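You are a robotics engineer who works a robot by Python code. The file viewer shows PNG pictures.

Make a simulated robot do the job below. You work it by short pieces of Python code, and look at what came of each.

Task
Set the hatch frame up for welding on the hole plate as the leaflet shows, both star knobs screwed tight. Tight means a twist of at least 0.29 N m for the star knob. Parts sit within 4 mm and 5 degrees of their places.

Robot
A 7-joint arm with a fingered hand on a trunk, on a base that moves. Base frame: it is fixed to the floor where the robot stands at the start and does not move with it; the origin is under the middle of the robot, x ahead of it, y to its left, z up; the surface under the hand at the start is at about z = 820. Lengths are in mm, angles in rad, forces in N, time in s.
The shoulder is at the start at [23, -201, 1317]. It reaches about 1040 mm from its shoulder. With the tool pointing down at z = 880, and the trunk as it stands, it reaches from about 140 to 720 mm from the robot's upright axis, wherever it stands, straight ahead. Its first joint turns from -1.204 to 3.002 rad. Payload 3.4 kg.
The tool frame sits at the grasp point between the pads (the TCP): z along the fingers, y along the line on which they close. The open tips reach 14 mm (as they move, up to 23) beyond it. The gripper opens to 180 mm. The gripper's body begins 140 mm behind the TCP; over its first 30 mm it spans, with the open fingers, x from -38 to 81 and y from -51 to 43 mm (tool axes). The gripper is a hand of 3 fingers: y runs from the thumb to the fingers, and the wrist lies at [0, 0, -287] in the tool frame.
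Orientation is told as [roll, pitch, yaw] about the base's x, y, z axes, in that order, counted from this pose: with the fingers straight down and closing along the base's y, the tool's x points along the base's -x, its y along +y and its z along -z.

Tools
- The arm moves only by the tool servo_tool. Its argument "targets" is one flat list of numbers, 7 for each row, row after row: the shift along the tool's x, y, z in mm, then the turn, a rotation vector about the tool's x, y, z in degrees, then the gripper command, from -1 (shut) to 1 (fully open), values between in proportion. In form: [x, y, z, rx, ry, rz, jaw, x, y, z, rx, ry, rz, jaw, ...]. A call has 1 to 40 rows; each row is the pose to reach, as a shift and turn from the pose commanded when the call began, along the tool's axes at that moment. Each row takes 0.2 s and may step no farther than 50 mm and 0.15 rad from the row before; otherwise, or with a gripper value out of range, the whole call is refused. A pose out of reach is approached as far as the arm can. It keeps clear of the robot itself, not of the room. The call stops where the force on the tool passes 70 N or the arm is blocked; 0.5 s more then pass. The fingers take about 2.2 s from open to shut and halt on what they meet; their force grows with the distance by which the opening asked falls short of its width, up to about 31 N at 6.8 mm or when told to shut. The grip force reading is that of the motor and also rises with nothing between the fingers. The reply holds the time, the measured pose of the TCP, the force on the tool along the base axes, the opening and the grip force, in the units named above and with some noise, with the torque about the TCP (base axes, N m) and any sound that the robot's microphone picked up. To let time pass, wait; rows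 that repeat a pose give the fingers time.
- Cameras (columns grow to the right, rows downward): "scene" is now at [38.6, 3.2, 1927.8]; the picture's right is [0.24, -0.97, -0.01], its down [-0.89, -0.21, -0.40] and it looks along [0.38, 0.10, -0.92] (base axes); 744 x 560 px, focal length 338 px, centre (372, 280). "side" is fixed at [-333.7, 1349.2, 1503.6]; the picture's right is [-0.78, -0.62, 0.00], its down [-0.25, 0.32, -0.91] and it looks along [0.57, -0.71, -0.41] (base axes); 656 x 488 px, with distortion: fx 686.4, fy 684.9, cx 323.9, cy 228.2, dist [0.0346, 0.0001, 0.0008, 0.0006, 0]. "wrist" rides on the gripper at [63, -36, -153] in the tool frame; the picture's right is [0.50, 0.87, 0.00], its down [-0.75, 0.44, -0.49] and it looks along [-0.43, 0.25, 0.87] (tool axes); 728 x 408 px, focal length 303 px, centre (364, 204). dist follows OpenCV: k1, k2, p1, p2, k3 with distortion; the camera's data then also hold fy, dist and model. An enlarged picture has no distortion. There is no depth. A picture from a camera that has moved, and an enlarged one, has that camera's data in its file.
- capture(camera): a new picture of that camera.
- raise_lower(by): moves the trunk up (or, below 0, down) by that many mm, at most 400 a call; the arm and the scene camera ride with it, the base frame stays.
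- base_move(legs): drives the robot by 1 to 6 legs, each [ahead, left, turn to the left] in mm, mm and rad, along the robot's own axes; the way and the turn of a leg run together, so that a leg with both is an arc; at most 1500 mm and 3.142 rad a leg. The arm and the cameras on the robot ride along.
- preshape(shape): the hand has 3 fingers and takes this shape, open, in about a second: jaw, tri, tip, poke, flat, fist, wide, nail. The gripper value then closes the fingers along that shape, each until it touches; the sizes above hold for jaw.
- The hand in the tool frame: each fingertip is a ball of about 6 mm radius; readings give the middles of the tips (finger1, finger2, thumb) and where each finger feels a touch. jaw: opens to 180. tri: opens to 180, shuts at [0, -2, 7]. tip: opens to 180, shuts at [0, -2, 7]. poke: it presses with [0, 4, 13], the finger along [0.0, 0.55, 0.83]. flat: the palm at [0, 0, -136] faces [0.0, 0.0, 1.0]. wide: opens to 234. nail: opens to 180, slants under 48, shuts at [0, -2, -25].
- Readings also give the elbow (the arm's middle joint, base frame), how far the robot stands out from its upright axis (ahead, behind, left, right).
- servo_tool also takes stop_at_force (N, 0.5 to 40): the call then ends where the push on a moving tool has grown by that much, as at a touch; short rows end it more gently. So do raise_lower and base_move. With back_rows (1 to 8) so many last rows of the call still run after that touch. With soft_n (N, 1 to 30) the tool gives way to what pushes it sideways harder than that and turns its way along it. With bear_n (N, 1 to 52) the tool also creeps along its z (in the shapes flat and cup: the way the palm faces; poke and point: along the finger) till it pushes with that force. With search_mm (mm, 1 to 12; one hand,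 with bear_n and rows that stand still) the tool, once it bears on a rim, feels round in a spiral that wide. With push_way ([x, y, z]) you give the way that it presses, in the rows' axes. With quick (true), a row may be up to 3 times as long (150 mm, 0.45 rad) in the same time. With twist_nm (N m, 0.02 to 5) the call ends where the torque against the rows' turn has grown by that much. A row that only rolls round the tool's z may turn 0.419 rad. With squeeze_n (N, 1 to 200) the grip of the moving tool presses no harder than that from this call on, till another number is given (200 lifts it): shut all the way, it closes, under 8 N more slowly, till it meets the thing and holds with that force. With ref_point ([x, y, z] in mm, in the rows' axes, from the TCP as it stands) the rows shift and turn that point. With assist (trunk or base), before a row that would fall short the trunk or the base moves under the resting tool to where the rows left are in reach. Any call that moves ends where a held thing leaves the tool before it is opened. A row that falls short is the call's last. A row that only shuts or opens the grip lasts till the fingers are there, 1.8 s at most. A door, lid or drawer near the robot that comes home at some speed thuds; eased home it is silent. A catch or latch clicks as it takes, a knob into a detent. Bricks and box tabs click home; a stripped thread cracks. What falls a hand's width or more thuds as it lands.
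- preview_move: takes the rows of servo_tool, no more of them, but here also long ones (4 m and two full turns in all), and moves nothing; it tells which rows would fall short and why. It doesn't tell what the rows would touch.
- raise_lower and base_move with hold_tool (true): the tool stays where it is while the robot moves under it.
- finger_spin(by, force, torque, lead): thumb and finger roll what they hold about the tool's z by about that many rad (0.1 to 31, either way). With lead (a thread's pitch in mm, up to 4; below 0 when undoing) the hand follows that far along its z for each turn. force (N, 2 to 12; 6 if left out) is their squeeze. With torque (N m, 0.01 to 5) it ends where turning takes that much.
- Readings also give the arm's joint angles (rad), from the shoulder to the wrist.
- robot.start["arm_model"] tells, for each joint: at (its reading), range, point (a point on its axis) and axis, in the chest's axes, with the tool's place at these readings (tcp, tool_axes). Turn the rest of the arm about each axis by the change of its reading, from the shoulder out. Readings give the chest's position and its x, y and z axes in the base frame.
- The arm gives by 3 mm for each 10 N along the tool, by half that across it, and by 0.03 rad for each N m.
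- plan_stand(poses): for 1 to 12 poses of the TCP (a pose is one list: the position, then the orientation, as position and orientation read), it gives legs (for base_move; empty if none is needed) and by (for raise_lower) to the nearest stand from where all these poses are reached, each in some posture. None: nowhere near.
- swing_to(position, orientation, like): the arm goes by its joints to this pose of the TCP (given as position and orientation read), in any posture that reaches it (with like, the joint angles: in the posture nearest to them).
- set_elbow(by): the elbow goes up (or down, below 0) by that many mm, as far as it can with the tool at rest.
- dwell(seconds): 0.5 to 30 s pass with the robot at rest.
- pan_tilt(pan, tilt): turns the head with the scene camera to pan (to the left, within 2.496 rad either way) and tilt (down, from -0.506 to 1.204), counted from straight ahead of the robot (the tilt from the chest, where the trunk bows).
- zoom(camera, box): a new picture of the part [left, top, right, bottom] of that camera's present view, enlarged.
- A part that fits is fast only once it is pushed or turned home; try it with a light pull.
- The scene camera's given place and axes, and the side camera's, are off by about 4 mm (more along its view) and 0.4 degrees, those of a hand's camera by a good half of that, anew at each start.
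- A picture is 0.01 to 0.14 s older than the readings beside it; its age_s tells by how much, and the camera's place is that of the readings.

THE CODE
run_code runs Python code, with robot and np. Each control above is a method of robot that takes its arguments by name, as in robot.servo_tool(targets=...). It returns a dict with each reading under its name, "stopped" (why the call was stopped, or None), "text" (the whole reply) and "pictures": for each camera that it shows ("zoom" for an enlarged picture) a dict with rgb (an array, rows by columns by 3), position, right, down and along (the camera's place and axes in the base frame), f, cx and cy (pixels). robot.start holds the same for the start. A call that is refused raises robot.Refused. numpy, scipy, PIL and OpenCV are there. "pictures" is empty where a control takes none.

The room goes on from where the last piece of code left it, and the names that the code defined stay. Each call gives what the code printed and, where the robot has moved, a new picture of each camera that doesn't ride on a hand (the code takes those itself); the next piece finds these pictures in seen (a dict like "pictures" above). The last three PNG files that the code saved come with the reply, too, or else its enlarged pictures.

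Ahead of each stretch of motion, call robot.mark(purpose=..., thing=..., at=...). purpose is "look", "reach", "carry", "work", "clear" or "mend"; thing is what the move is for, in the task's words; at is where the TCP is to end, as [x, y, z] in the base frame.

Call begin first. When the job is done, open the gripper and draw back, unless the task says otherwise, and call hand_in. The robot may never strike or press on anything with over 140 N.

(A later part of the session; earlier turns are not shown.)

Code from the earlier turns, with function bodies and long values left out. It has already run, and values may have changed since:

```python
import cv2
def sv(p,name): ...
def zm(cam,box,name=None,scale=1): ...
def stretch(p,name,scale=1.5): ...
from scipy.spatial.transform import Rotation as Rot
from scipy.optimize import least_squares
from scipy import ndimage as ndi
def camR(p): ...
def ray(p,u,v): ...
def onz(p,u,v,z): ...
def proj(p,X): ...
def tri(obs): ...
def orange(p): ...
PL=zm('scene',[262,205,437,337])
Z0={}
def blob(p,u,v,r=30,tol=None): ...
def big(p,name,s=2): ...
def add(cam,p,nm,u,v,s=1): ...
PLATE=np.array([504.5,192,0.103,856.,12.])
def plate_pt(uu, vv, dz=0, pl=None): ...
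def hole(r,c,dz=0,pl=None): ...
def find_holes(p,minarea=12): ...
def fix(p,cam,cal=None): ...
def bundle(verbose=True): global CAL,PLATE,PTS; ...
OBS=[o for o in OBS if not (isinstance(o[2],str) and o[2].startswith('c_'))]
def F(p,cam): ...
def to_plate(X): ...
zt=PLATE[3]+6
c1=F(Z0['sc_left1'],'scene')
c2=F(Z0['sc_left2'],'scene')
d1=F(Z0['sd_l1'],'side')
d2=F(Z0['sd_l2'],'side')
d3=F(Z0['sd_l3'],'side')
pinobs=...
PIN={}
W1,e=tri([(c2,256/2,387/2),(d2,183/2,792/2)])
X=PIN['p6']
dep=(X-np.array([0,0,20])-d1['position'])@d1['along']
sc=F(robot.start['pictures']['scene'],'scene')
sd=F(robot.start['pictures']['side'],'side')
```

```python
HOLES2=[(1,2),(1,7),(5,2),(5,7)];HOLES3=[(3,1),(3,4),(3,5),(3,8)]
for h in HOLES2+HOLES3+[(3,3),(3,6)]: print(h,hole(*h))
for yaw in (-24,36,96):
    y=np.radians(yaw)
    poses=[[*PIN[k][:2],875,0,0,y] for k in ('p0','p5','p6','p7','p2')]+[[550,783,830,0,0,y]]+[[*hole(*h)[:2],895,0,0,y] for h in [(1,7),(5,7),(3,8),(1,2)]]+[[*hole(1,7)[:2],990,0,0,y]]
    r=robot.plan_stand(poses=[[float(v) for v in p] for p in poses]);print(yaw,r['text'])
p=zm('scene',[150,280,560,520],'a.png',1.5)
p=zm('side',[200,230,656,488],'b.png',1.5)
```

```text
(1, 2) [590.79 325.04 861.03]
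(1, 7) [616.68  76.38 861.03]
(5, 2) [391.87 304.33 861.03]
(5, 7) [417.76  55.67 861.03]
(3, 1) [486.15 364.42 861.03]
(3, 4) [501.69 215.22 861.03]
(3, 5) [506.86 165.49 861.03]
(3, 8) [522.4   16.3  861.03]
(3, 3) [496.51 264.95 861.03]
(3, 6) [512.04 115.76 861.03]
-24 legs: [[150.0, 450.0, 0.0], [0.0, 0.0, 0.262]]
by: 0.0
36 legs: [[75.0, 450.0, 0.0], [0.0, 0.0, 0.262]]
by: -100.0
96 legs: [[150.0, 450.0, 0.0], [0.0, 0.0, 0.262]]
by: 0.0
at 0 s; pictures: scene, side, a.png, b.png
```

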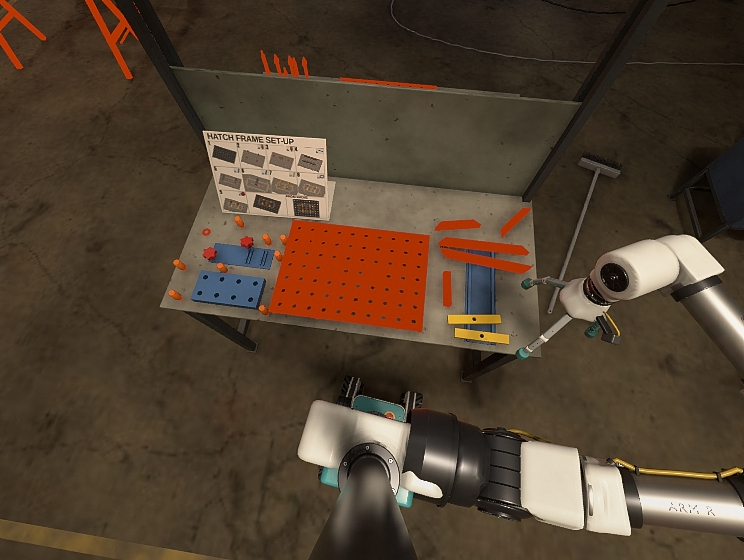

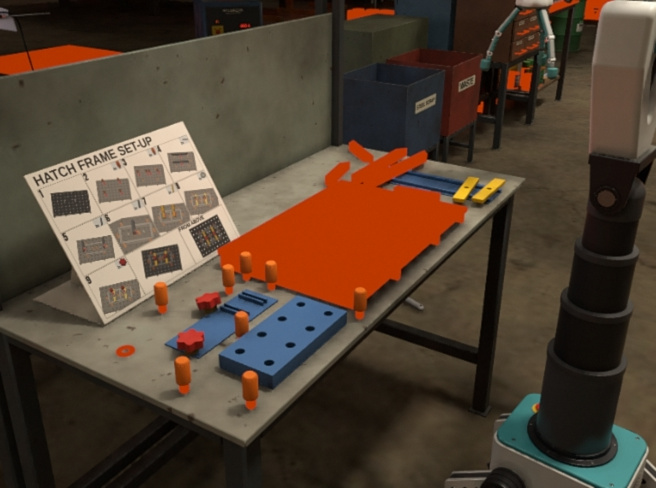

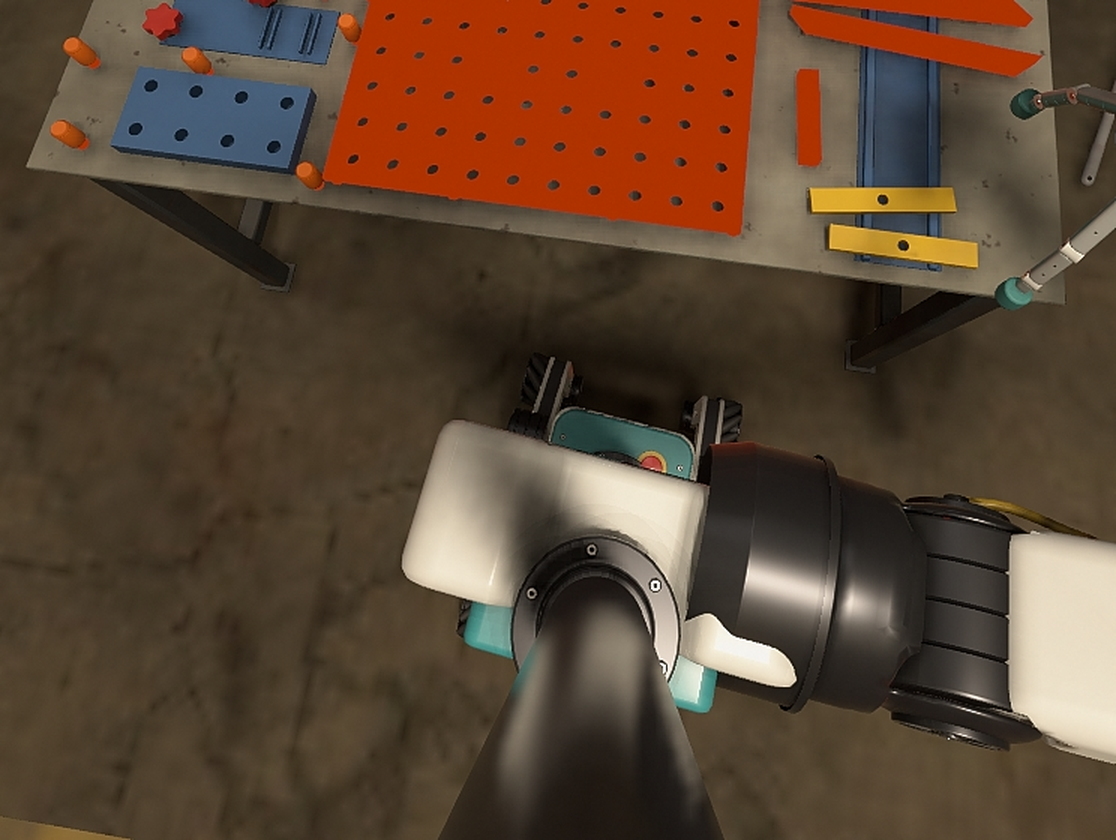

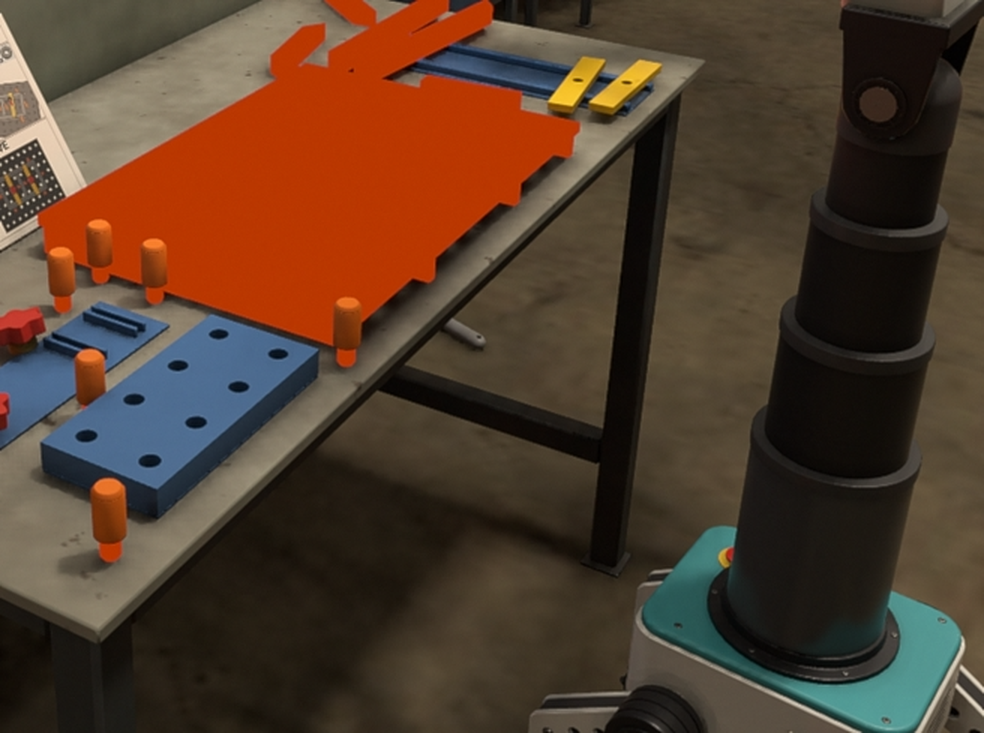

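```python
from scipy.spatial.transform import Slerp
R0=np.diag([-1.,1,-1])
def RR(o): return Rot.from_euler('xyz',o).as_matrix()@R0
def RY(deg): return RR([0,0,np.radians(deg)])
def J(op): return float(np.clip(op/90-1,-1,1))
def rows_from(p0,Rm,poses):
    out=[]
    for p,R,j in poses:
        out+=list(Rm.T@(np.array(p)-p0))+list(np.degrees(Rot.from_matrix(Rm.T@R).as_rotvec()))+[j]
    return [float(v) for v in out]
LAST=robot.start
def meas(r=None):
    r=r or LAST; return np.array(r['position'],float),RR(r['orientation'])
print(onz(F(p,'side') if False else sc,251,349,0))
def hyp(stand,pts):
    x,y,h=stand;Rz=Rot.from_euler('z',h).as_matrix()
    return [(Rz.T@(np.array(p)-[x,y,0]),Rz.T@R,j) for p,R,j in pts]
p0,Rm=meas()
for stand in [(0,540,0.1),(10,500,0.2)]:
  for yaw in (36,96):
    pts=[]
    for k,h in zip(['p7','p3','p2','p1','p0','p4','p5','p6'],[(5,2),(5,7),(1,7),(1,2),(3,8),(3,5),(3,4),(3,1)]):
        pts+=[([*PIN[k][:2],875],RY(yaw),0),([*PIN[k][:2],990],RY(yaw),0),([*hole(*h)[:2],990],RY(yaw),0),([*hole(*h)[:2],895],RY(yaw),0)]
    pts+=[([550,783,830],RY(yaw),0)]
    r=robot.preview_move(targets=rows_from(p0,Rm,hyp(stand,pts[:16])));print(stand,yaw,r['text'])
    r=robot.preview_move(targets=rows_from(p0,Rm,hyp(stand,pts[16:28])));print(stand,yaw,r['text'])
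    r=robot.preview_move(targets=rows_from(p0,Rm,hyp(stand,pts[28:])));print(stand,yaw,r['text'])
```

```text
[268.75 782.19   0.  ]
(0, 540, 0.1) 36 would fall short: row 1, 5, 6, 9, 10, 13, 14, 15 (row 1: joint 1, 2 at its end (1 is at the shoulder); short by 22.0 mm and 0.035 rad; another posture of the arm reaches the last pose; with assist the robot looks for a place from which the rows are in reach)
fingertips at the last pose, as now bent (base frame): [[470.0, -274.0, 888.0], [613.0, -190.0, 888.0], [614.0, -356.0, 888.0]]
Traceback (most recent call last):
  File "code15", line 26, in <module>
    r=robot.preview_move(targets=rows_from(p0,Rm,hyp(stand,pts[16:28])));print(stand,yaw,r['text'])
Refused: row 11 goes too far
at 0 s; pictures: scene, side
```

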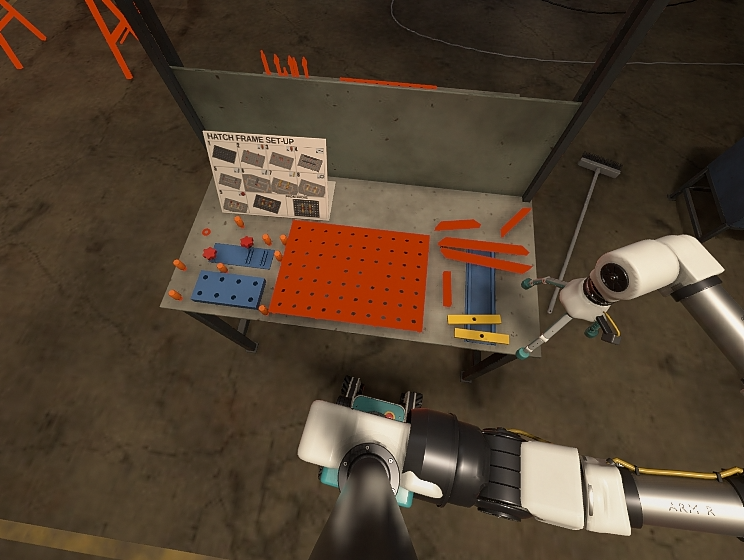

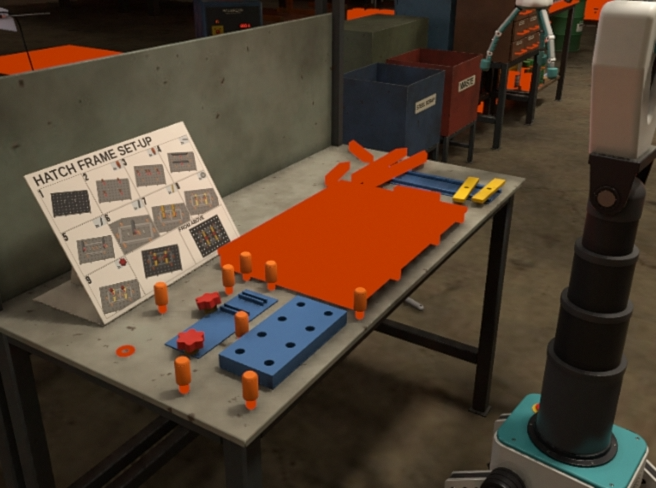

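```python
AM=robot.start['arm_model']
q0=np.array(AM['at']);AX=np.array(AM['axis']);AX/=np.linalg.norm(AX,axis=1)[:,None];PT=np.array(AM['point']);RNG=np.array(AM['range'])
T0=np.array(AM['tcp']);TA=np.array(AM['tool_axes']).T
u_,s_,v_=np.linalg.svd(TA);TA=u_@v_
def rodr(a,t):
    K=np.array([[0,-a[2],a[1]],[a[2],0,-a[0]],[-a[1],a[0],0]]);return np.eye(3)+np.sin(t)*K+(1-np.cos(t))*K@K
def fk(q,full=False):
    R=np.eye(3);t=np.zeros(3);pts=[];axs=[]
    for i in range(7):
        pts.append(R@PT[i]+t);axs.append(R@AX[i])
        Ri=rodr(AX[i],q[i]-q0[i]);t=R@(PT[i]-Ri@PT[i])+t;R=R@Ri
    if full: return R@T0+t,R@TA,np.array(pts),np.array(axs)
    return R@T0+t,R@TA
def ik(p,R,qs,w=0.0,qref=None):
    def res(q):
        pp,Rr=fk(q);r=np.r_[(pp-p),Rot.from_matrix(R.T@Rr).as_rotvec()*300]
        mid=RNG.mean(1);half=(RNG[:,1]-RNG[:,0])/2
        return np.r_[r,1.0*((q-mid)/half)**4]
    s=least_squares(res,np.clip(qs,RNG[:,0]+.01,RNG[:,1]-.01),bounds=(RNG[:,0],RNG[:,1]))
    pp,Rr,pts,_=fk(s.x,True)
    return s.x,np.linalg.norm(s.fun[:6]),pts[3]
tg={k:[*PIN[k][:2],875] for k in PIN}
tg.update({str(h):[*hole(*h)[:2],895] for h in HOLES2+HOLES3});tg['w']=[550,783,830];tg['up17']=[617,76,990]
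def study(stand,dz,yaw,qs,tg=tg):
    print('stand',stand,dz,yaw)
    for k,v in tg.items():
        (p,R,_),=hyp(stand,[(v,RY(yaw),0)])
        q,e,el=ik(p-np.array([4,-7,1317+dz]),R,qs)
        print(' ',k,q,round(e,1),el.round(0))
study((0,540,0.1),0,36,np.array([1.0,1.0,-1,1.5,-1,1.2,1]))
study((0,540,0.1),-200,36,q0)
```

```text
stand (0, 540, 0.1) 0 36
  p0 [ 1.38  0.13 -1.67  0.93 -1.64  1.35  1.86] 0.0 [ 396. -212.  -75.]
  p1 [ 1.38  0.5  -1.69  1.39 -1.69  1.33  1.95] 0.0 [ 363. -352.  -67.]
  p2 [ 1.37  0.63 -1.67  1.41 -1.69  1.33  1.85] 0.0 [ 341. -394.  -66.]
  p3 [ 1.35  0.72 -1.67  1.65 -1.75  1.34  2.01] 0.0 [ 321. -423.  -67.]
  p4 [ 1.36  0.31 -1.71  1.66 -1.79  1.38  2.43] 0.0 [ 384. -283.  -81.]
  p5 [ 1.33 -0.08 -1.68  1.31 -1.78  1.42  2.46] 0.0 [ 387. -132.  -94.]
  p6 [ 1.23 -0.02 -1.65  1.66 -1.92  1.53  2.75] 0.0 [ 378. -153. -130.]
  p7 [ 1.16  0.89 -1.61  2.27 -2.    1.46  2.45] 0.0 [ 263. -473. -103.]
  (1, 2) [ 1.37  0.88 -1.63  1.4  -1.65  1.34  1.57] 0.0 [ 282. -470.  -51.]
  (1, 7) [ 1.29  1.09 -1.53  1.01 -1.56  1.33  0.96] 0.0 [ 216. -521.  -51.]
  (5, 2) [ 1.19  1.25 -1.52  2.07 -1.82  1.36  1.89] 0.0 [ 160. -549.  -51.]
  (5, 7) [-0.07  1.66 -0.39  1.68 -1.52  1.11  1.13] 0.0 [  49. -578.   23.]
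  (3, 1) [ 1.35  0.97 -1.63  1.78 -1.74  1.35  1.87] 0.0 [ 254. -494.  -52.]
  (3, 4) [ 1.24  1.23 -1.51  1.67 -1.7   1.33  1.49] 0.0 [ 168. -546.  -46.]
  (3, 5) [ 1.2   1.29 -1.47  1.6  -1.68  1.32  1.36] 0.0 [ 147. -555.  -43.]
  (3, 8) [ 1.12  1.36 -1.39  1.27 -1.57  1.3   0.94] 0.0 [ 120. -564.  -39.]
  w [ 1.26 -0.19 -1.61  0.66 -1.77  1.34  1.91] 0.0 [ 372.  -92. -113.]
  up17 [ 1.53  1.14 -1.65  1.08 -1.53  1.47  0.98] 0.0 [ 209. -529.   -6.]
stand (0, 540, 0.1) -200 36
  p0 [-1.15  2.57  1.09  1.61 -1.18  1.06  1.94] 125.8 [ 333. -379.  127.]
  p1 [-1.15  2.57  1.07  1.58 -1.2   1.26  1.91] 26.7 [ 333. -379.  127.]
  p2 [-1.1   2.57  0.94  1.51 -1.13  1.26  1.78] 0.0 [ 326. -381.  140.]
  p3 [-0.99  2.51  0.87  1.75 -1.14  1.19  1.92] 0.0 [ 301. -400.  164.]
  p4 [-1.15  2.57  1.21  1.96 -1.27  1.16  2.32] 74.5 [ 332. -377.  131.]
  p5 [-1.15  2.57  1.22  2.02 -1.24  0.94  2.36] 187.5 [ 332. -377.  131.]
  p6 [-1.15  2.57  1.28  2.19 -1.27  0.98  2.56] 164.7 [ 332. -377.  133.]
  p7 [-0.79  2.38  0.84  2.37 -1.26  1.1   2.37] 0.0 [ 242. -441.  196.]
  (1, 2) [-0.91  2.39  0.66  1.48 -1.03  1.24  1.46] 0.0 [ 266. -440.  165.]
  (1, 7) [-0.81  2.24  0.29  1.12 -0.86  1.27  0.85] 0.0 [ 216. -489.  151.]
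  (5, 2) [-0.46  2.1   0.4   2.14 -1.22  1.23  1.77] 0.0 [ 134. -519.  174.]
  (5, 7) [ 0.19  2.   -0.44  1.75 -1.17  1.28  1.03] 0.0 [  19. -548.  155.]
  (3, 1) [-0.78  2.32  0.66  1.85 -1.12  1.2   1.74] 0.0 [ 230. -462.  181.]
  (3, 4) [-0.55  2.12  0.34  1.74 -1.13  1.24  1.38] 0.0 [ 154. -515.  168.]
  (3, 5) [-0.49  2.08  0.24  1.67 -1.13  1.26  1.25] 0.0 [ 136. -525.  161.]
  (3, 8) [-0.42  2.03  0.03  1.35 -1.04  1.29  0.85] 0.0 [ 117. -537.  148.]
  w [-1.15  2.57  1.06  1.79 -1.21  0.84  2.09] 209.2 [ 333. -379.  126.]
  up17 [-0.72  2.26  0.36  1.02 -0.89  1.47  0.83] 0.0 [ 207. -482.  175.]
at 0 s; pictures: none, as the robot has not moved
```

```python
def show(r):
    global LAST
    LAST=r
    print('t',r['t'],'pos',np.array(r['position']),'ori',np.round(np.degrees(r['orientation']),2),'F',r['contact_force'],'T',r['wrist_torque'],'op',r['opening'],'gf',r['gripper_force'],'stop',r['stopped'])
robot.mark(purpose='reach',thing='first stop pin',at=[556,529,875])
r=robot.base_move(legs=[[20,540,0.1]]);LAST=r;print(r['text'])
qa=np.array(r['joint angles'])
st=r['robot x, y, heading']
CH=np.array(r['chest position']);CA=np.array(r['chest axes']).T
tp=np.array([*PIN['p1'][:2],1010])
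qb,e,el=ik(CA.T@(tp-CH),CA.T@RY(36),np.array([1.38,0.5,-1.69,1.39,-1.69,1.33,1.95]));print(qb,e,el)
for s in np.linspace(0,1,9):
    pp,Rr=fk(qa+(qb-qa)*s);print(CA@pp+CH,(CA@Rr)[:,2])
```

```text
t: 3.7
position: [378.1, 240.6, 1163.1]
orientation: [0.003, 0.001, 0.1]
contact_force: [-0.5, -0.1, -0.4]
wrist_torque: [0.01, 0.01, -0.03]
opening: 179.9
gripper_force: 0.0
shape: jaw
fingertips: [[82.3, 47.9, 6.4], [-83.8, 47.8, 7.4], [0.2, -96.1, 6.9]]
joint angles: [-0.159, 1.936, 0.337, 2.079, -1.185, 1.529, 2.164]
elbow: [128.3, -6.5, 1457.8]
trunk travel left (down, up): [-423.0, 120.0]
robot x, y, heading: [-9.0, 539.2, 0.104]
stands out: [446.0, 268.0, 258.0, 648.0]
chest position: [-2.3, 532.3, 1316.5]
chest axes: [[0.9947, 0.102, -0.0107], [-0.1019, 0.9948, 0.0054], [0.0112, -0.0043, 0.9999]]
head pan, tilt: [0.239, 1.162]
[ 1.68  0.52 -1.78  1.45 -1.46  1.43  1.95] 0.0007011103272342261 [ 365.24 -358.83   34.74]
[ 375.69  247.79 1166.51] [ 0. -0. -1.]
[ 393.43  224.23 1140.13] [ 0.02  0.16 -0.99]
[ 413.95  232.24 1102.31] [ 0.02  0.31 -0.95]
[ 438.8   272.45 1064.35] [-0.01  0.43 -0.9 ]
[ 463.77  336.85 1035.12] [-0.06  0.49 -0.87]
[ 483.87  410.64 1016.83] [-0.13  0.48 -0.87]
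[ 499.57  476.33 1006.34] [-0.16  0.39 -0.91]
[ 519.49  518.61 1001.76] [-0.13  0.22 -0.97]
[ 556.2   528.69 1010.02] [-0.  0. -1.]
at 4 s; pictures: scene, side
```

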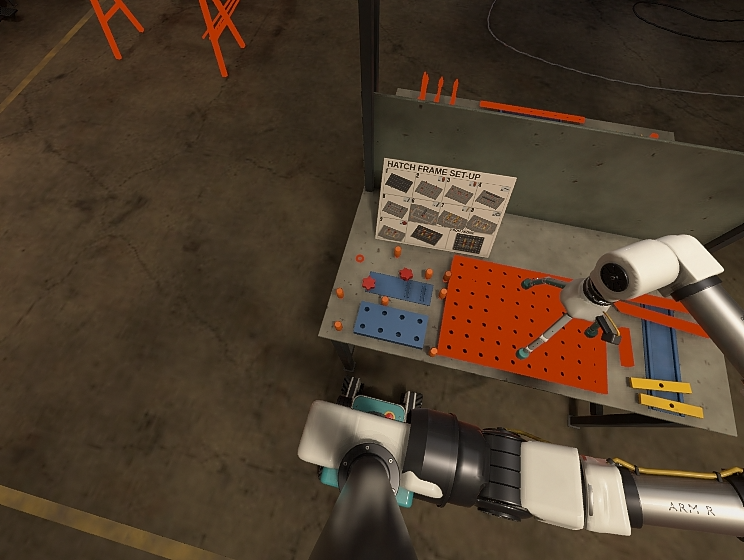

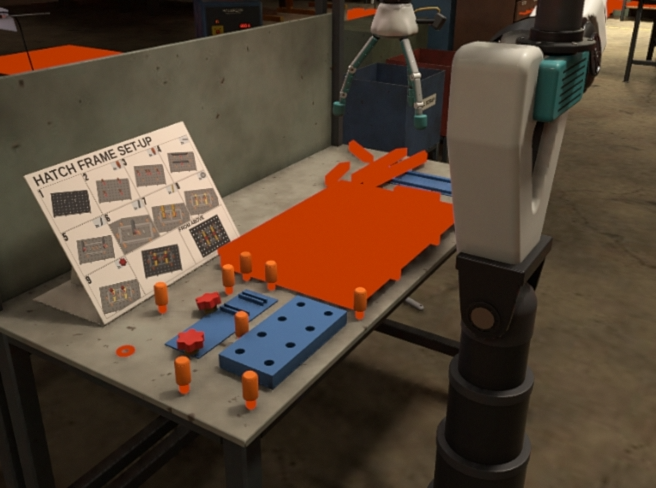

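```python
def add_grid(cam,p,maxd=8,skip=((1,1),),rel=0.0):
    q=fix(p,cam);n=0;ds=[]
    Hs=find_holes(p)
    for u,v,ar in Hs:
        X=onz(q,u,v,PLATE[3]);uu,vv=to_plate(X);c=int(round(uu/50+4.5));r=int(round(3-vv/50))
        if not(0<=r<7 and 0<=c<10) or (r,c) in skip: continue
        d=X[:2]-hole(r,c)[:2]
        # expected lens area
        dv=ray(q,u,v);s=12*np.hypot(dv[0],dv[1])/abs(dv[2]);R_=8.1
        if s>=2*R_-2: continue
        A=2*R_**2*np.arccos(s/2/R_)-s/2*np.sqrt(4*R_**2-s*s)
        P3=proj(q,[X,X+[1,0,0],X+[0,1,0]]);e1=P3[1]-P3[0];e2=P3[2]-P3[0];Ae=A*abs(e1[0]*e2[1]-e1[1]*e2[0])
        if np.linalg.norm(d)<maxd and 0.8<ar/Ae<1.35:
            add(cam,p,('g',r,c),u,v);n+=1;ds.append(d)
    print(cam,'holes',n,'of',len(Hs),np.mean(ds,0) if ds else None,np.std(ds,0) if ds else None)
Z1={}
Z1['w']=robot.capture(camera='wrist')['pictures']['wrist']
Z1['sc_plate']=zm('scene',[430,250,620,400])
Z1['sc_left']=zm('scene',[322,240,472,365])
Z1['sc_wash']=zm('scene',[440,255,500,300])
add_grid('wrist',Z1['w']);add_grid('scene',Z1['sc_plate'])
big(Z1['w'],'a.png');big(Z1['sc_left'],'b.png')
r=robot.swing_to(position=[float(v) for v in tp],orientation=[0,0,float(np.radians(36))],like=[1.55,0.52,-1.72,1.45,-1.55,1.4,1.95]);LAST=r;print(r['text'])
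Z1['w2']=robot.capture(camera='wrist')['pictures']['wrist'];big(Z1['w2'],'c.png')
```

```text
wrist holes 51 of 56 [-0.79  0.06] [0.25 0.28]
scene holes 49 of 54 [-1.71 -0.18] [0.07 0.15]
t: 9.0
position: [556.1, 529.8, 1011.2]
orientation: [0.001, -0.003, 0.629]
contact_force: [-0.6, -0.1, -0.2]
wrist_torque: [0.02, -0.03, -0.02]
opening: 179.9
gripper_force: 0.0
shape: jaw
fingertips: [[82.3, 47.9, 6.4], [-83.8, 47.8, 7.4], [0.2, -96.1, 6.9]]
joint angles: [1.595, 0.529, -1.656, 1.461, -1.553, 1.494, 1.974]
elbow: [397.7, 210.4, 1325.9]
trunk travel left (down, up): [-423.0, 120.0]
robot x, y, heading: [-9.0, 538.9, 0.104]
stands out: [662.0, 266.0, 258.0, 447.0]
chest position: [-1.2, 535.1, 1322.7]
chest axes: [[0.9947, 0.1019, -0.0112], [-0.1019, 0.9948, 0.0034], [0.0115, -0.0022, 0.9999]]
head pan, tilt: [0.239, 1.162]
at 9 s; pictures: scene, side, a.png, b.png, c.png
```

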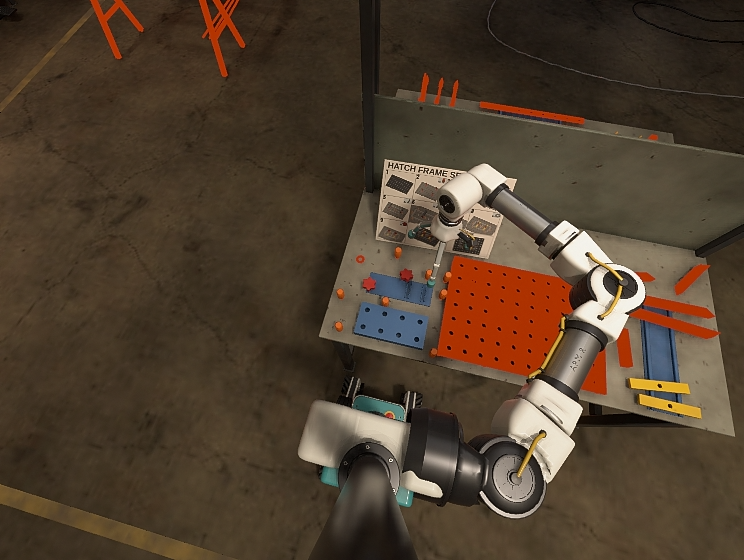

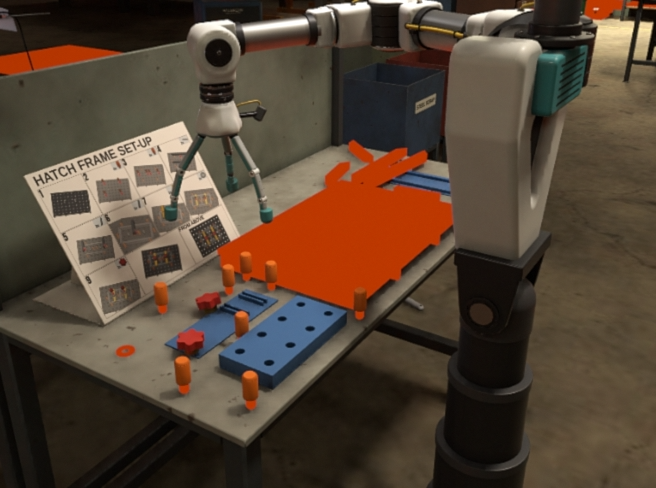

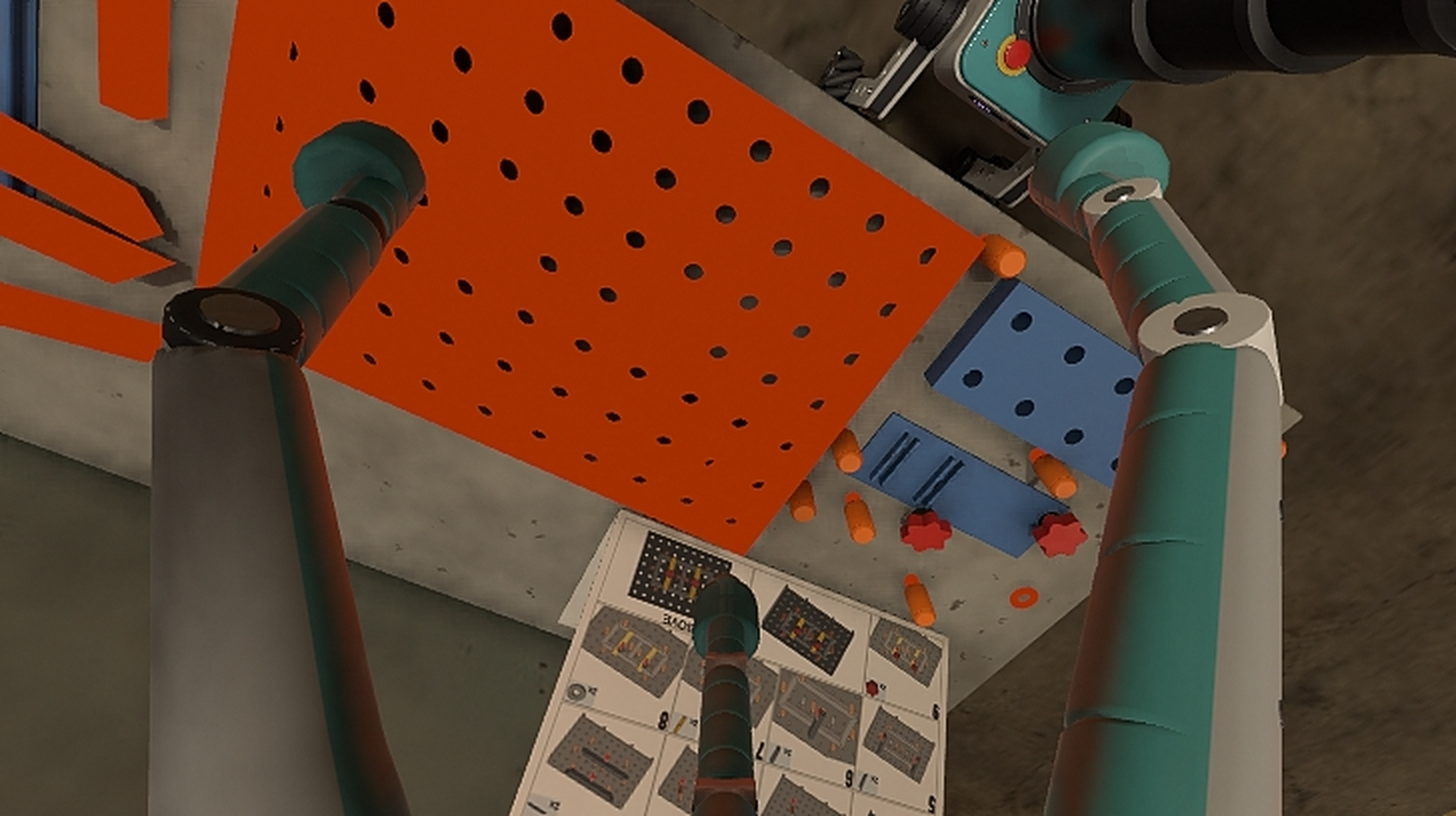

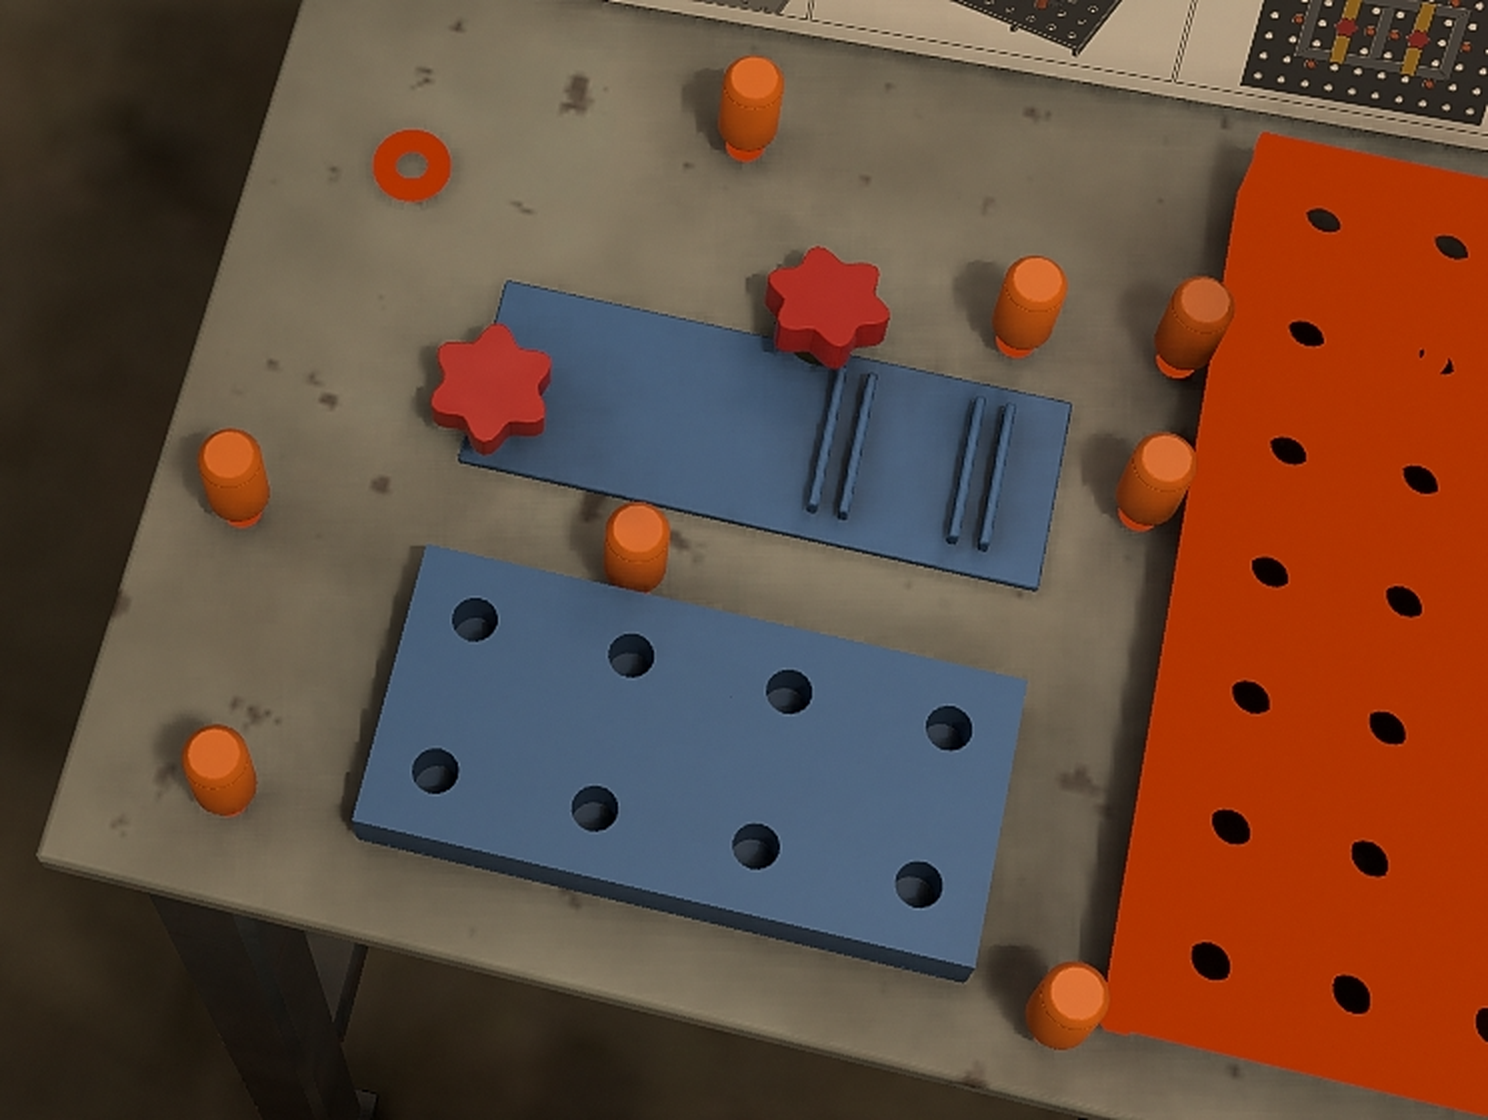

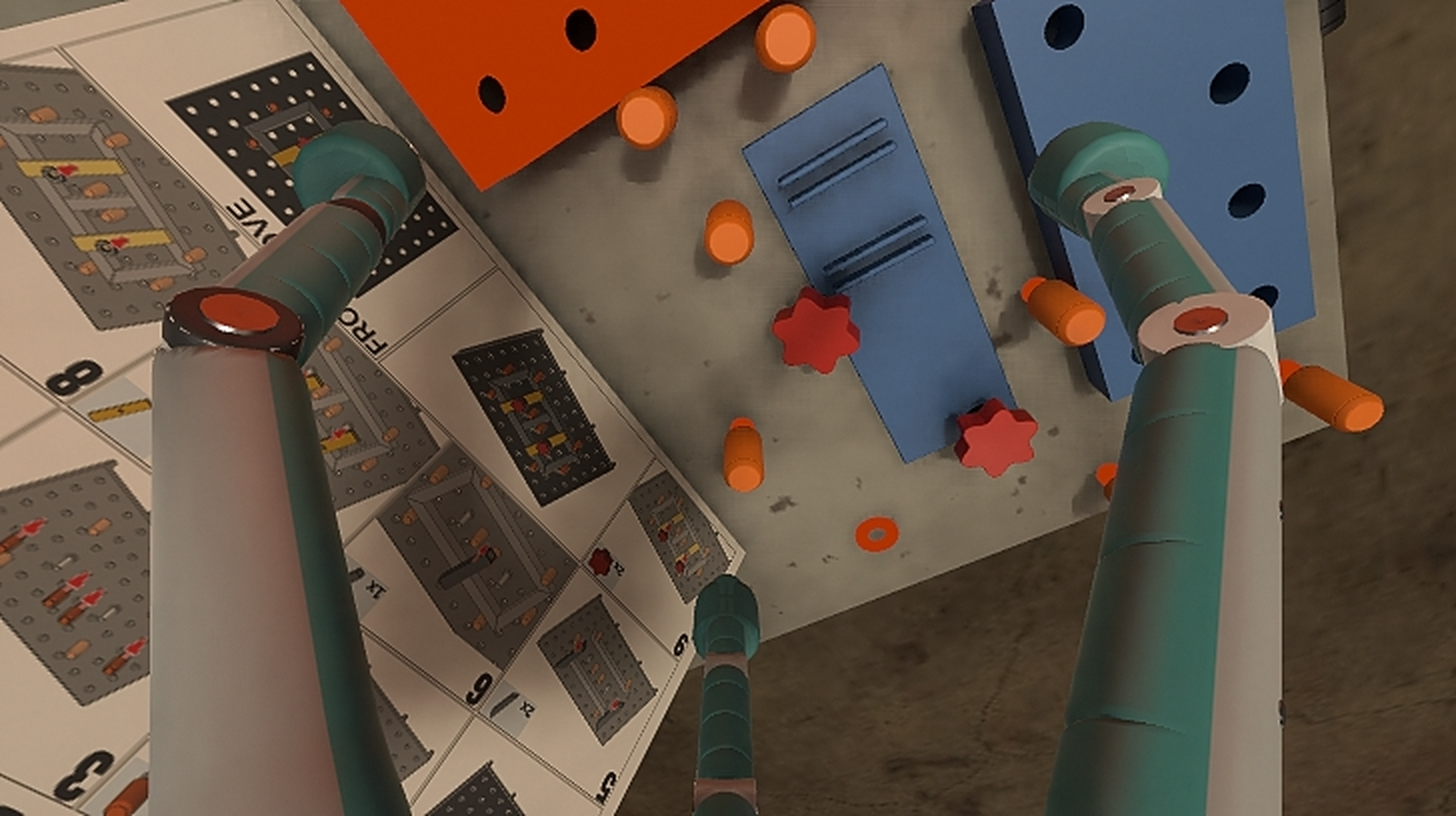

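```python
def disc(p,cam,X,rad=9,tol=None):
    q=fix(p,cam);c=proj(q,X)[0]
    th=np.linspace(0,2*np.pi,40);ring=proj(q,X+np.c_[np.cos(th),np.sin(th),0*th]*rad)
    rpx=np.abs(ring-c).max();h,w=p['rgb'].shape[:2]
    if not(rpx<c[0]<w-rpx and rpx<c[1]<h-rpx): return None
    a=cv2.GaussianBlur(p['rgb'].astype(float),(0,0),0.6)
    u,v=int(c[0]),int(c[1]);ref=np.median(a[v-2:v+3,u-2:u+3].reshape(-1,3),axis=0)
    if not(ref[0]>150 and ref[0]>1.4*ref[1] and ref[1]>65): return None
    d=np.linalg.norm((a-ref)*[0.7,1,1],axis=2)
    lab,n=ndi.label(d<(tol or 17));m=ndi.binary_fill_holes(lab==lab[v,u]);y,x=np.nonzero(m)
    Ae=cv2.contourArea(ring.astype(np.float32))
    return x.mean()+.5,y.mean()+.5,m.sum()/Ae
for cam,p in [('scene',Z0['sc_left1']),('scene',Z0['sc_left2']),('scene',Z1['sc_left']),('wrist',Z1['w']),('wrist',Z1['w2'])]:
    for k in PIN:
        d=disc(p,cam,PIN[k])
        if d:
            X=onz(fix(p,cam),d[0],d[1],879.5);ok=0.75<d[2]<1.2
            print(cam,k,np.round(d,2),X[:2]-PIN[k][:2],ok)
            if ok: add(cam,p,k,d[0],d[1])
for k,o in pinobs.items():
    for q,u,v in o:
        for nm in ('sd_l1','sd_l2','sd_l3'):
            if q['rgb'] is Z0[nm]['rgb']: add('side',Z0[nm],k,u,v)
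for cam,p in [('scene',Z1['sc_left']),('wrist',Z1['w']),('wrist',Z1['w2'])]:
    q=fix(p,cam)
    for i in range(8):
        c=proj(q,PTS['b%d'%i])[0];u,v=int(c[0]),int(c[1])
        if 16<u<p['rgb'].shape[1]-16 and 13<v<p['rgb'].shape[0]-16 and cam=='wrist' and p['rgb'][v,u].sum()<150 and p['rgb'][v,u,2]>p['rgb'][v,u,1]:
            b=blob(p,u,v,16 if p is Z1['w2'] else 9,tol=35);print(i,b,c)
            if np.hypot(b[0]-c[0],b[1]-c[1])<1.6: add(cam,p,'b%d'%i,b[0],b[1])
add_grid('wrist',Z1['w2'])
bundle()
for k in PIN: print(k,PTS[k],PTS[k]-PIN[k])
```

```text
scene p3 [702.29  80.54   1.01] [-0.55  0.08] True
scene p4 [358.73 154.26   1.  ] [-0.34 -0.35] True
scene p5 [ 97.46 133.46   1.03] [-0.31 -0.27] True
scene p6 [ 69.53 317.45   1.  ] [-0.27 -0.29] True
scene p7 [610.72 409.51   1.02] [-0.16 -0.11] True
scene p0 [312.28 112.25   1.03] [-1.03 -0.35] True
scene p1 [481.35 219.5    1.02] [-0.53 -0.43] True
scene p2 [587.01 222.68   1.01] [-0.51 -0.25] True
scene p3 [552.29 320.5    1.  ] [-0.53  0.09] True
scene p4 [208.72 394.3    1.  ] [-0.37 -0.35] True
scene p0 [377.4   39.14   1.01] [-2.42  0.14] True
scene p1 [518.98 140.03   0.99] [-2.03 -0.05] True
scene p2 [602.63 150.34   0.97] [-1.95  0.22] True
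scene p3 [583.6  229.22   0.97] [-2.06  0.35] True
scene p4 [319.15 264.44   0.98] [-1.95  0.08] True
scene p5 [114.6  227.67   1.01] [-1.88  0.08] True
scene p6 [107.19 377.13   0.99] [-1.89  0.04] True
scene p7 [538.64 496.75   0.97] [-1.8   0.11] True
wrist p0 [462.5  309.24   0.92] [-3.1  -1.87] True
wrist p1 [431.64 267.28   0.93] [-2.28 -1.46] True
wrist p2 [401.95 256.56   0.87] [-2.25 -0.68] True
wrist p3 [424.96 231.06   0.84] [-2.47 -1.1 ] True
wrist p4 [532.7  244.39   0.88] [-1.96 -1.02] True
wrist p7 [505.89 131.62   0.93] [-0.9  -0.82] True
wrist p0 [372.46 238.86   0.98] [-2.58 -1.06] True
wrist p1 [364.61 121.06   0.99] [-1.49 -0.72] True
wrist p2 [321.45  60.1    0.96] [-1.46 -0.51] True
wrist p3 [393.95  19.4    0.96] [-1.54 -0.2 ] True
wrist p4 [542.2  162.83   0.93] [-1.51 -1.17] True
wrist p6 [681.82 207.61   0.94] [-1.89 -0.91] True
1 (np.float64(536.9745762711865), np.float64(218.33050847457628), np.int64(59)) [536.26 218.75]
2 (np.float64(512.3181818181818), np.float64(204.13636363636363), np.int64(66)) [511.8  204.59]
3 (np.float64(486.3985507246377), np.float64(189.35507246376812), np.int64(69)) [485.95 189.65]
5 (np.float64(564.6351351351351), np.float64(194.4189189189189), np.int64(111)) [561.63 193.47]
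6 (np.float64(537.2866666666666), np.float64(177.48666666666668), np.int64(75)) [536.68 177.9 ]
7 (np.float64(510.7560975609756), np.float64(161.0487804878049), np.int64(82)) [510.3  161.38]
3 (np.float64(532.1288088642659), np.float64(13.52770083102493), np.int64(361)) [530.38  15.31]
5 (np.float64(623.5), np.float64(100.43061224489796), np.int64(245)) [621.26 101.66]
6 (np.float64(614.8587301587302), np.float64(41.77619047619048), np.int64(315)) [612.46  43.41]
wrist holes 2 of 4 [-1.6  -0.62] [0.02 0.  ]
scene [ 4.16 -2.85  2.4 ] [-0.    0.11  0.19]
side [-0.07  0.56  0.72] [ 0.19 -0.15  0.13]
wrist [-0.94 -0.28 -1.01] [-0.04  0.01  0.17]
plate [505.21 189.38   0.11 855.03  12.  ] 6.090528743297753
[('scene', 13, np.float64(0.08), np.float64(0.21)), ('side', 12, np.float64(0.14), np.float64(0.48)), ('scene', 10, np.float64(0.22), np.float64(0.91)), ('side', 10, np.float64(0.12), np.float64(0.57)), ('wrist', 17, np.float64(0.27), np.float64(1.08)), ('scene', 67, np.float64(0.06), np.float64(0.24)), ('wrist', 62, np.float64(0.13), np.float64(0.54)), ('scene', 49, np.float64(0.12), np.float64(0.64)), ('scene', 5, np.float64(0.11), np.float64(0.3)), ('scene', 8, np.float64(0.08), np.float64(0.24)), ('wrist', 8, np.float64(0.09), np.float64(0.23)), ('side', 3, np.float64(0.22), np.float64(0.42)), ('side', 2, np.float64(0.05), np.float64(0.09))]
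p0 [603.37 656.38 878.5 ] [-0.53 -0.33 -0.92]
p1 [556.44 527.95 878.38] [ 0.2  -0.71 -0.98]
p2 [569.25 465.69 878.29] [ 0.34 -0.59 -0.88]
p3 [502.   462.9  878.26] [ 0.14 -0.46 -0.49]
p4 [409.94 638.72 878.53] [-0.2  -0.92 -0.77]
p5 [386.4  791.37 878.91] [-0.62 -0.95 -0.81]
p6 [278.14 753.59 878.9 ] [-0.6  -1.26 -0.71]
p7 [299.24 441.   878.27] [ 0.37 -1.23 -0.43]
at 9 s; pictures: none, as the robot has not moved
```

```python
for k in PIN: PIN[k]=PTS[k].copy()
JAW=1.0
def curve(pts,rad=40):
    pts=[np.array(p,float) for p in pts];out=[pts[0]]
    for i in range(1,len(pts)-1):
        a,b,c=pts[i-1],pts[i],pts[i+1];la,lc=np.linalg.norm(a-b),np.linalg.norm(c-b)
        if la<1e-6 or lc<1e-6: continue
        r=rad[i-1] if isinstance(rad,(list,tuple)) else rad
        A=b+(a-b)/la*min(r,la*(1 if i==1 else .5));C=b+(c-b)/lc*min(r,lc*(1 if i==len(pts)-2 else .5))
        for t in np.linspace(0,1,16): out.append((1-t)**2*A+2*t*(1-t)*b+t*t*C)
    out.append(pts[-1]);out=np.array(out)
    s=np.r_[0,np.cumsum(np.linalg.norm(np.diff(out,axis=0),axis=1))]
    return out,s
def plan(way,R=None,op=None,rad=40,vmax=44,acc=12,v0=0,turn=(0,1),jawspan=(0,1),start=None,minrows=1,vend=0):
    p0,Rm=start or meas();R=Rm if R is None else R
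    pts,s=curve([p0]+list(way),rad);L=s[-1]
    rv=Rot.from_matrix(Rm.T@R).as_rotvec();ang=np.linalg.norm(rv)
    j1=JAW if op is None else J(op)
    scale=1.0
    while True:
        ss=np.linspace(0,L,400);v=np.minimum(vmax,np.minimum(np.sqrt(v0**2+2*acc*ss+1),np.sqrt(vend**2+2*acc*(L-ss)+1)))*scale
        t=np.r_[0,np.cumsum(np.diff(ss)/(0.5*(v[1:]+v[:-1])))] if L>1e-3 else np.linspace(0,1/scale,400)
        n=max(minrows,int(np.ceil(t[-1])));tt=np.linspace(0,t[-1],n+1)[1:];sn=np.interp(tt,t,ss)
        f=sn/L if L>5 else tt/t[-1]
        fr=np.clip((f-turn[0])/(turn[1]-turn[0]),0,1);fj=np.clip((f-jawspan[0])/(jawspan[1]-jawspan[0]),0,1)
        if np.max(np.diff(np.r_[0,fr]))*ang<0.145 and np.max(np.diff(np.r_[0,fj]))*abs(j1-JAW)<0.25: break
        scale*=0.93
    P=np.c_[[np.interp(sn,s,pts[:,i]) for i in range(3)]].T
    return [(P[i],Rm@Rot.from_rotvec(rv*fr[i]).as_matrix(),JAW+(j1-JAW)*fj[i]) for i in range(n)]
def run(poses,quiet=False,**kw):
    global JAW,LAST
    p0,Rm=meas()
    r=robot.servo_tool(targets=rows_from(p0,Rm,poses),**kw);JAW=poses[-1][2];LAST=r
    if not quiet: show(r)
    extra=[l for l in r['text'].split('\n') if l.split(':')[0] not in KNOWN]
    if extra: print('   >>',extra)
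    return r
KNOWN={'t','position','orientation','contact_force','wrist_torque','opening','gripper_force','shape','fingertips','joint angles','elbow','trunk travel left (down, up)','robot x, y, heading','stands out','chest position','chest axes','head pan, tilt'}
def go(way,R=None,op=None,kw={},check=False,**pk):
    poses=plan(way,R,op,**pk)
    assert len(poses)<=40,len(poses)
    if check:
        p0,Rm=meas();t=robot.preview_move(targets=rows_from(p0,Rm,poses))['text']
        if 'short' in t and 'would fall short' in t: raise Exception(t)
    return run(poses,**kw)
def wr():
    return robot.capture(camera='wrist')['pictures']['wrist']
def tips(r=None):
    r=r or LAST;p,R=meas(r);return p+np.array(r['fingertips'])@R.T
X=PIN['p1']
r=go([[X[0],X[1],905]],RY(36),op=44,check=True,jawspan=(0,0.9))
print(r['fingertips'],r['joint angles'])
w=wr();big(w,'a.png')
d=disc(w,'wrist',X);print(d, onz(fix(w,'wrist'),d[0],d[1],X[2]) if d else None)
p=zm('side',[180,180,300,310],'b.png',1.5)
```

```text
t 12.9 pos [557.1 526.1 904. ] ori [ 0.06 -0.17 36.04] F [-0.3, -0.6, -0.1] T [0.0, 0.01, 0.01] op 43.6 gf 0.0 stop None
   >> ["joints allow a turn about the tool's z of: [1.047, -4.887]"]
[[25.2, 14.2, 7.3], [-24.1, 14.1, 6.9], [0.5, -27.3, 6.9]] [1.447, 0.511, -1.709, 1.405, -1.658, 1.351, 1.957]
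(np.float64(367.01535836177476), np.float64(167.98122866894198), np.float64(1.0140015419522965)) [556.74 526.7  878.38]
at 13 s; pictures: scene, side, a.png, b.png
```

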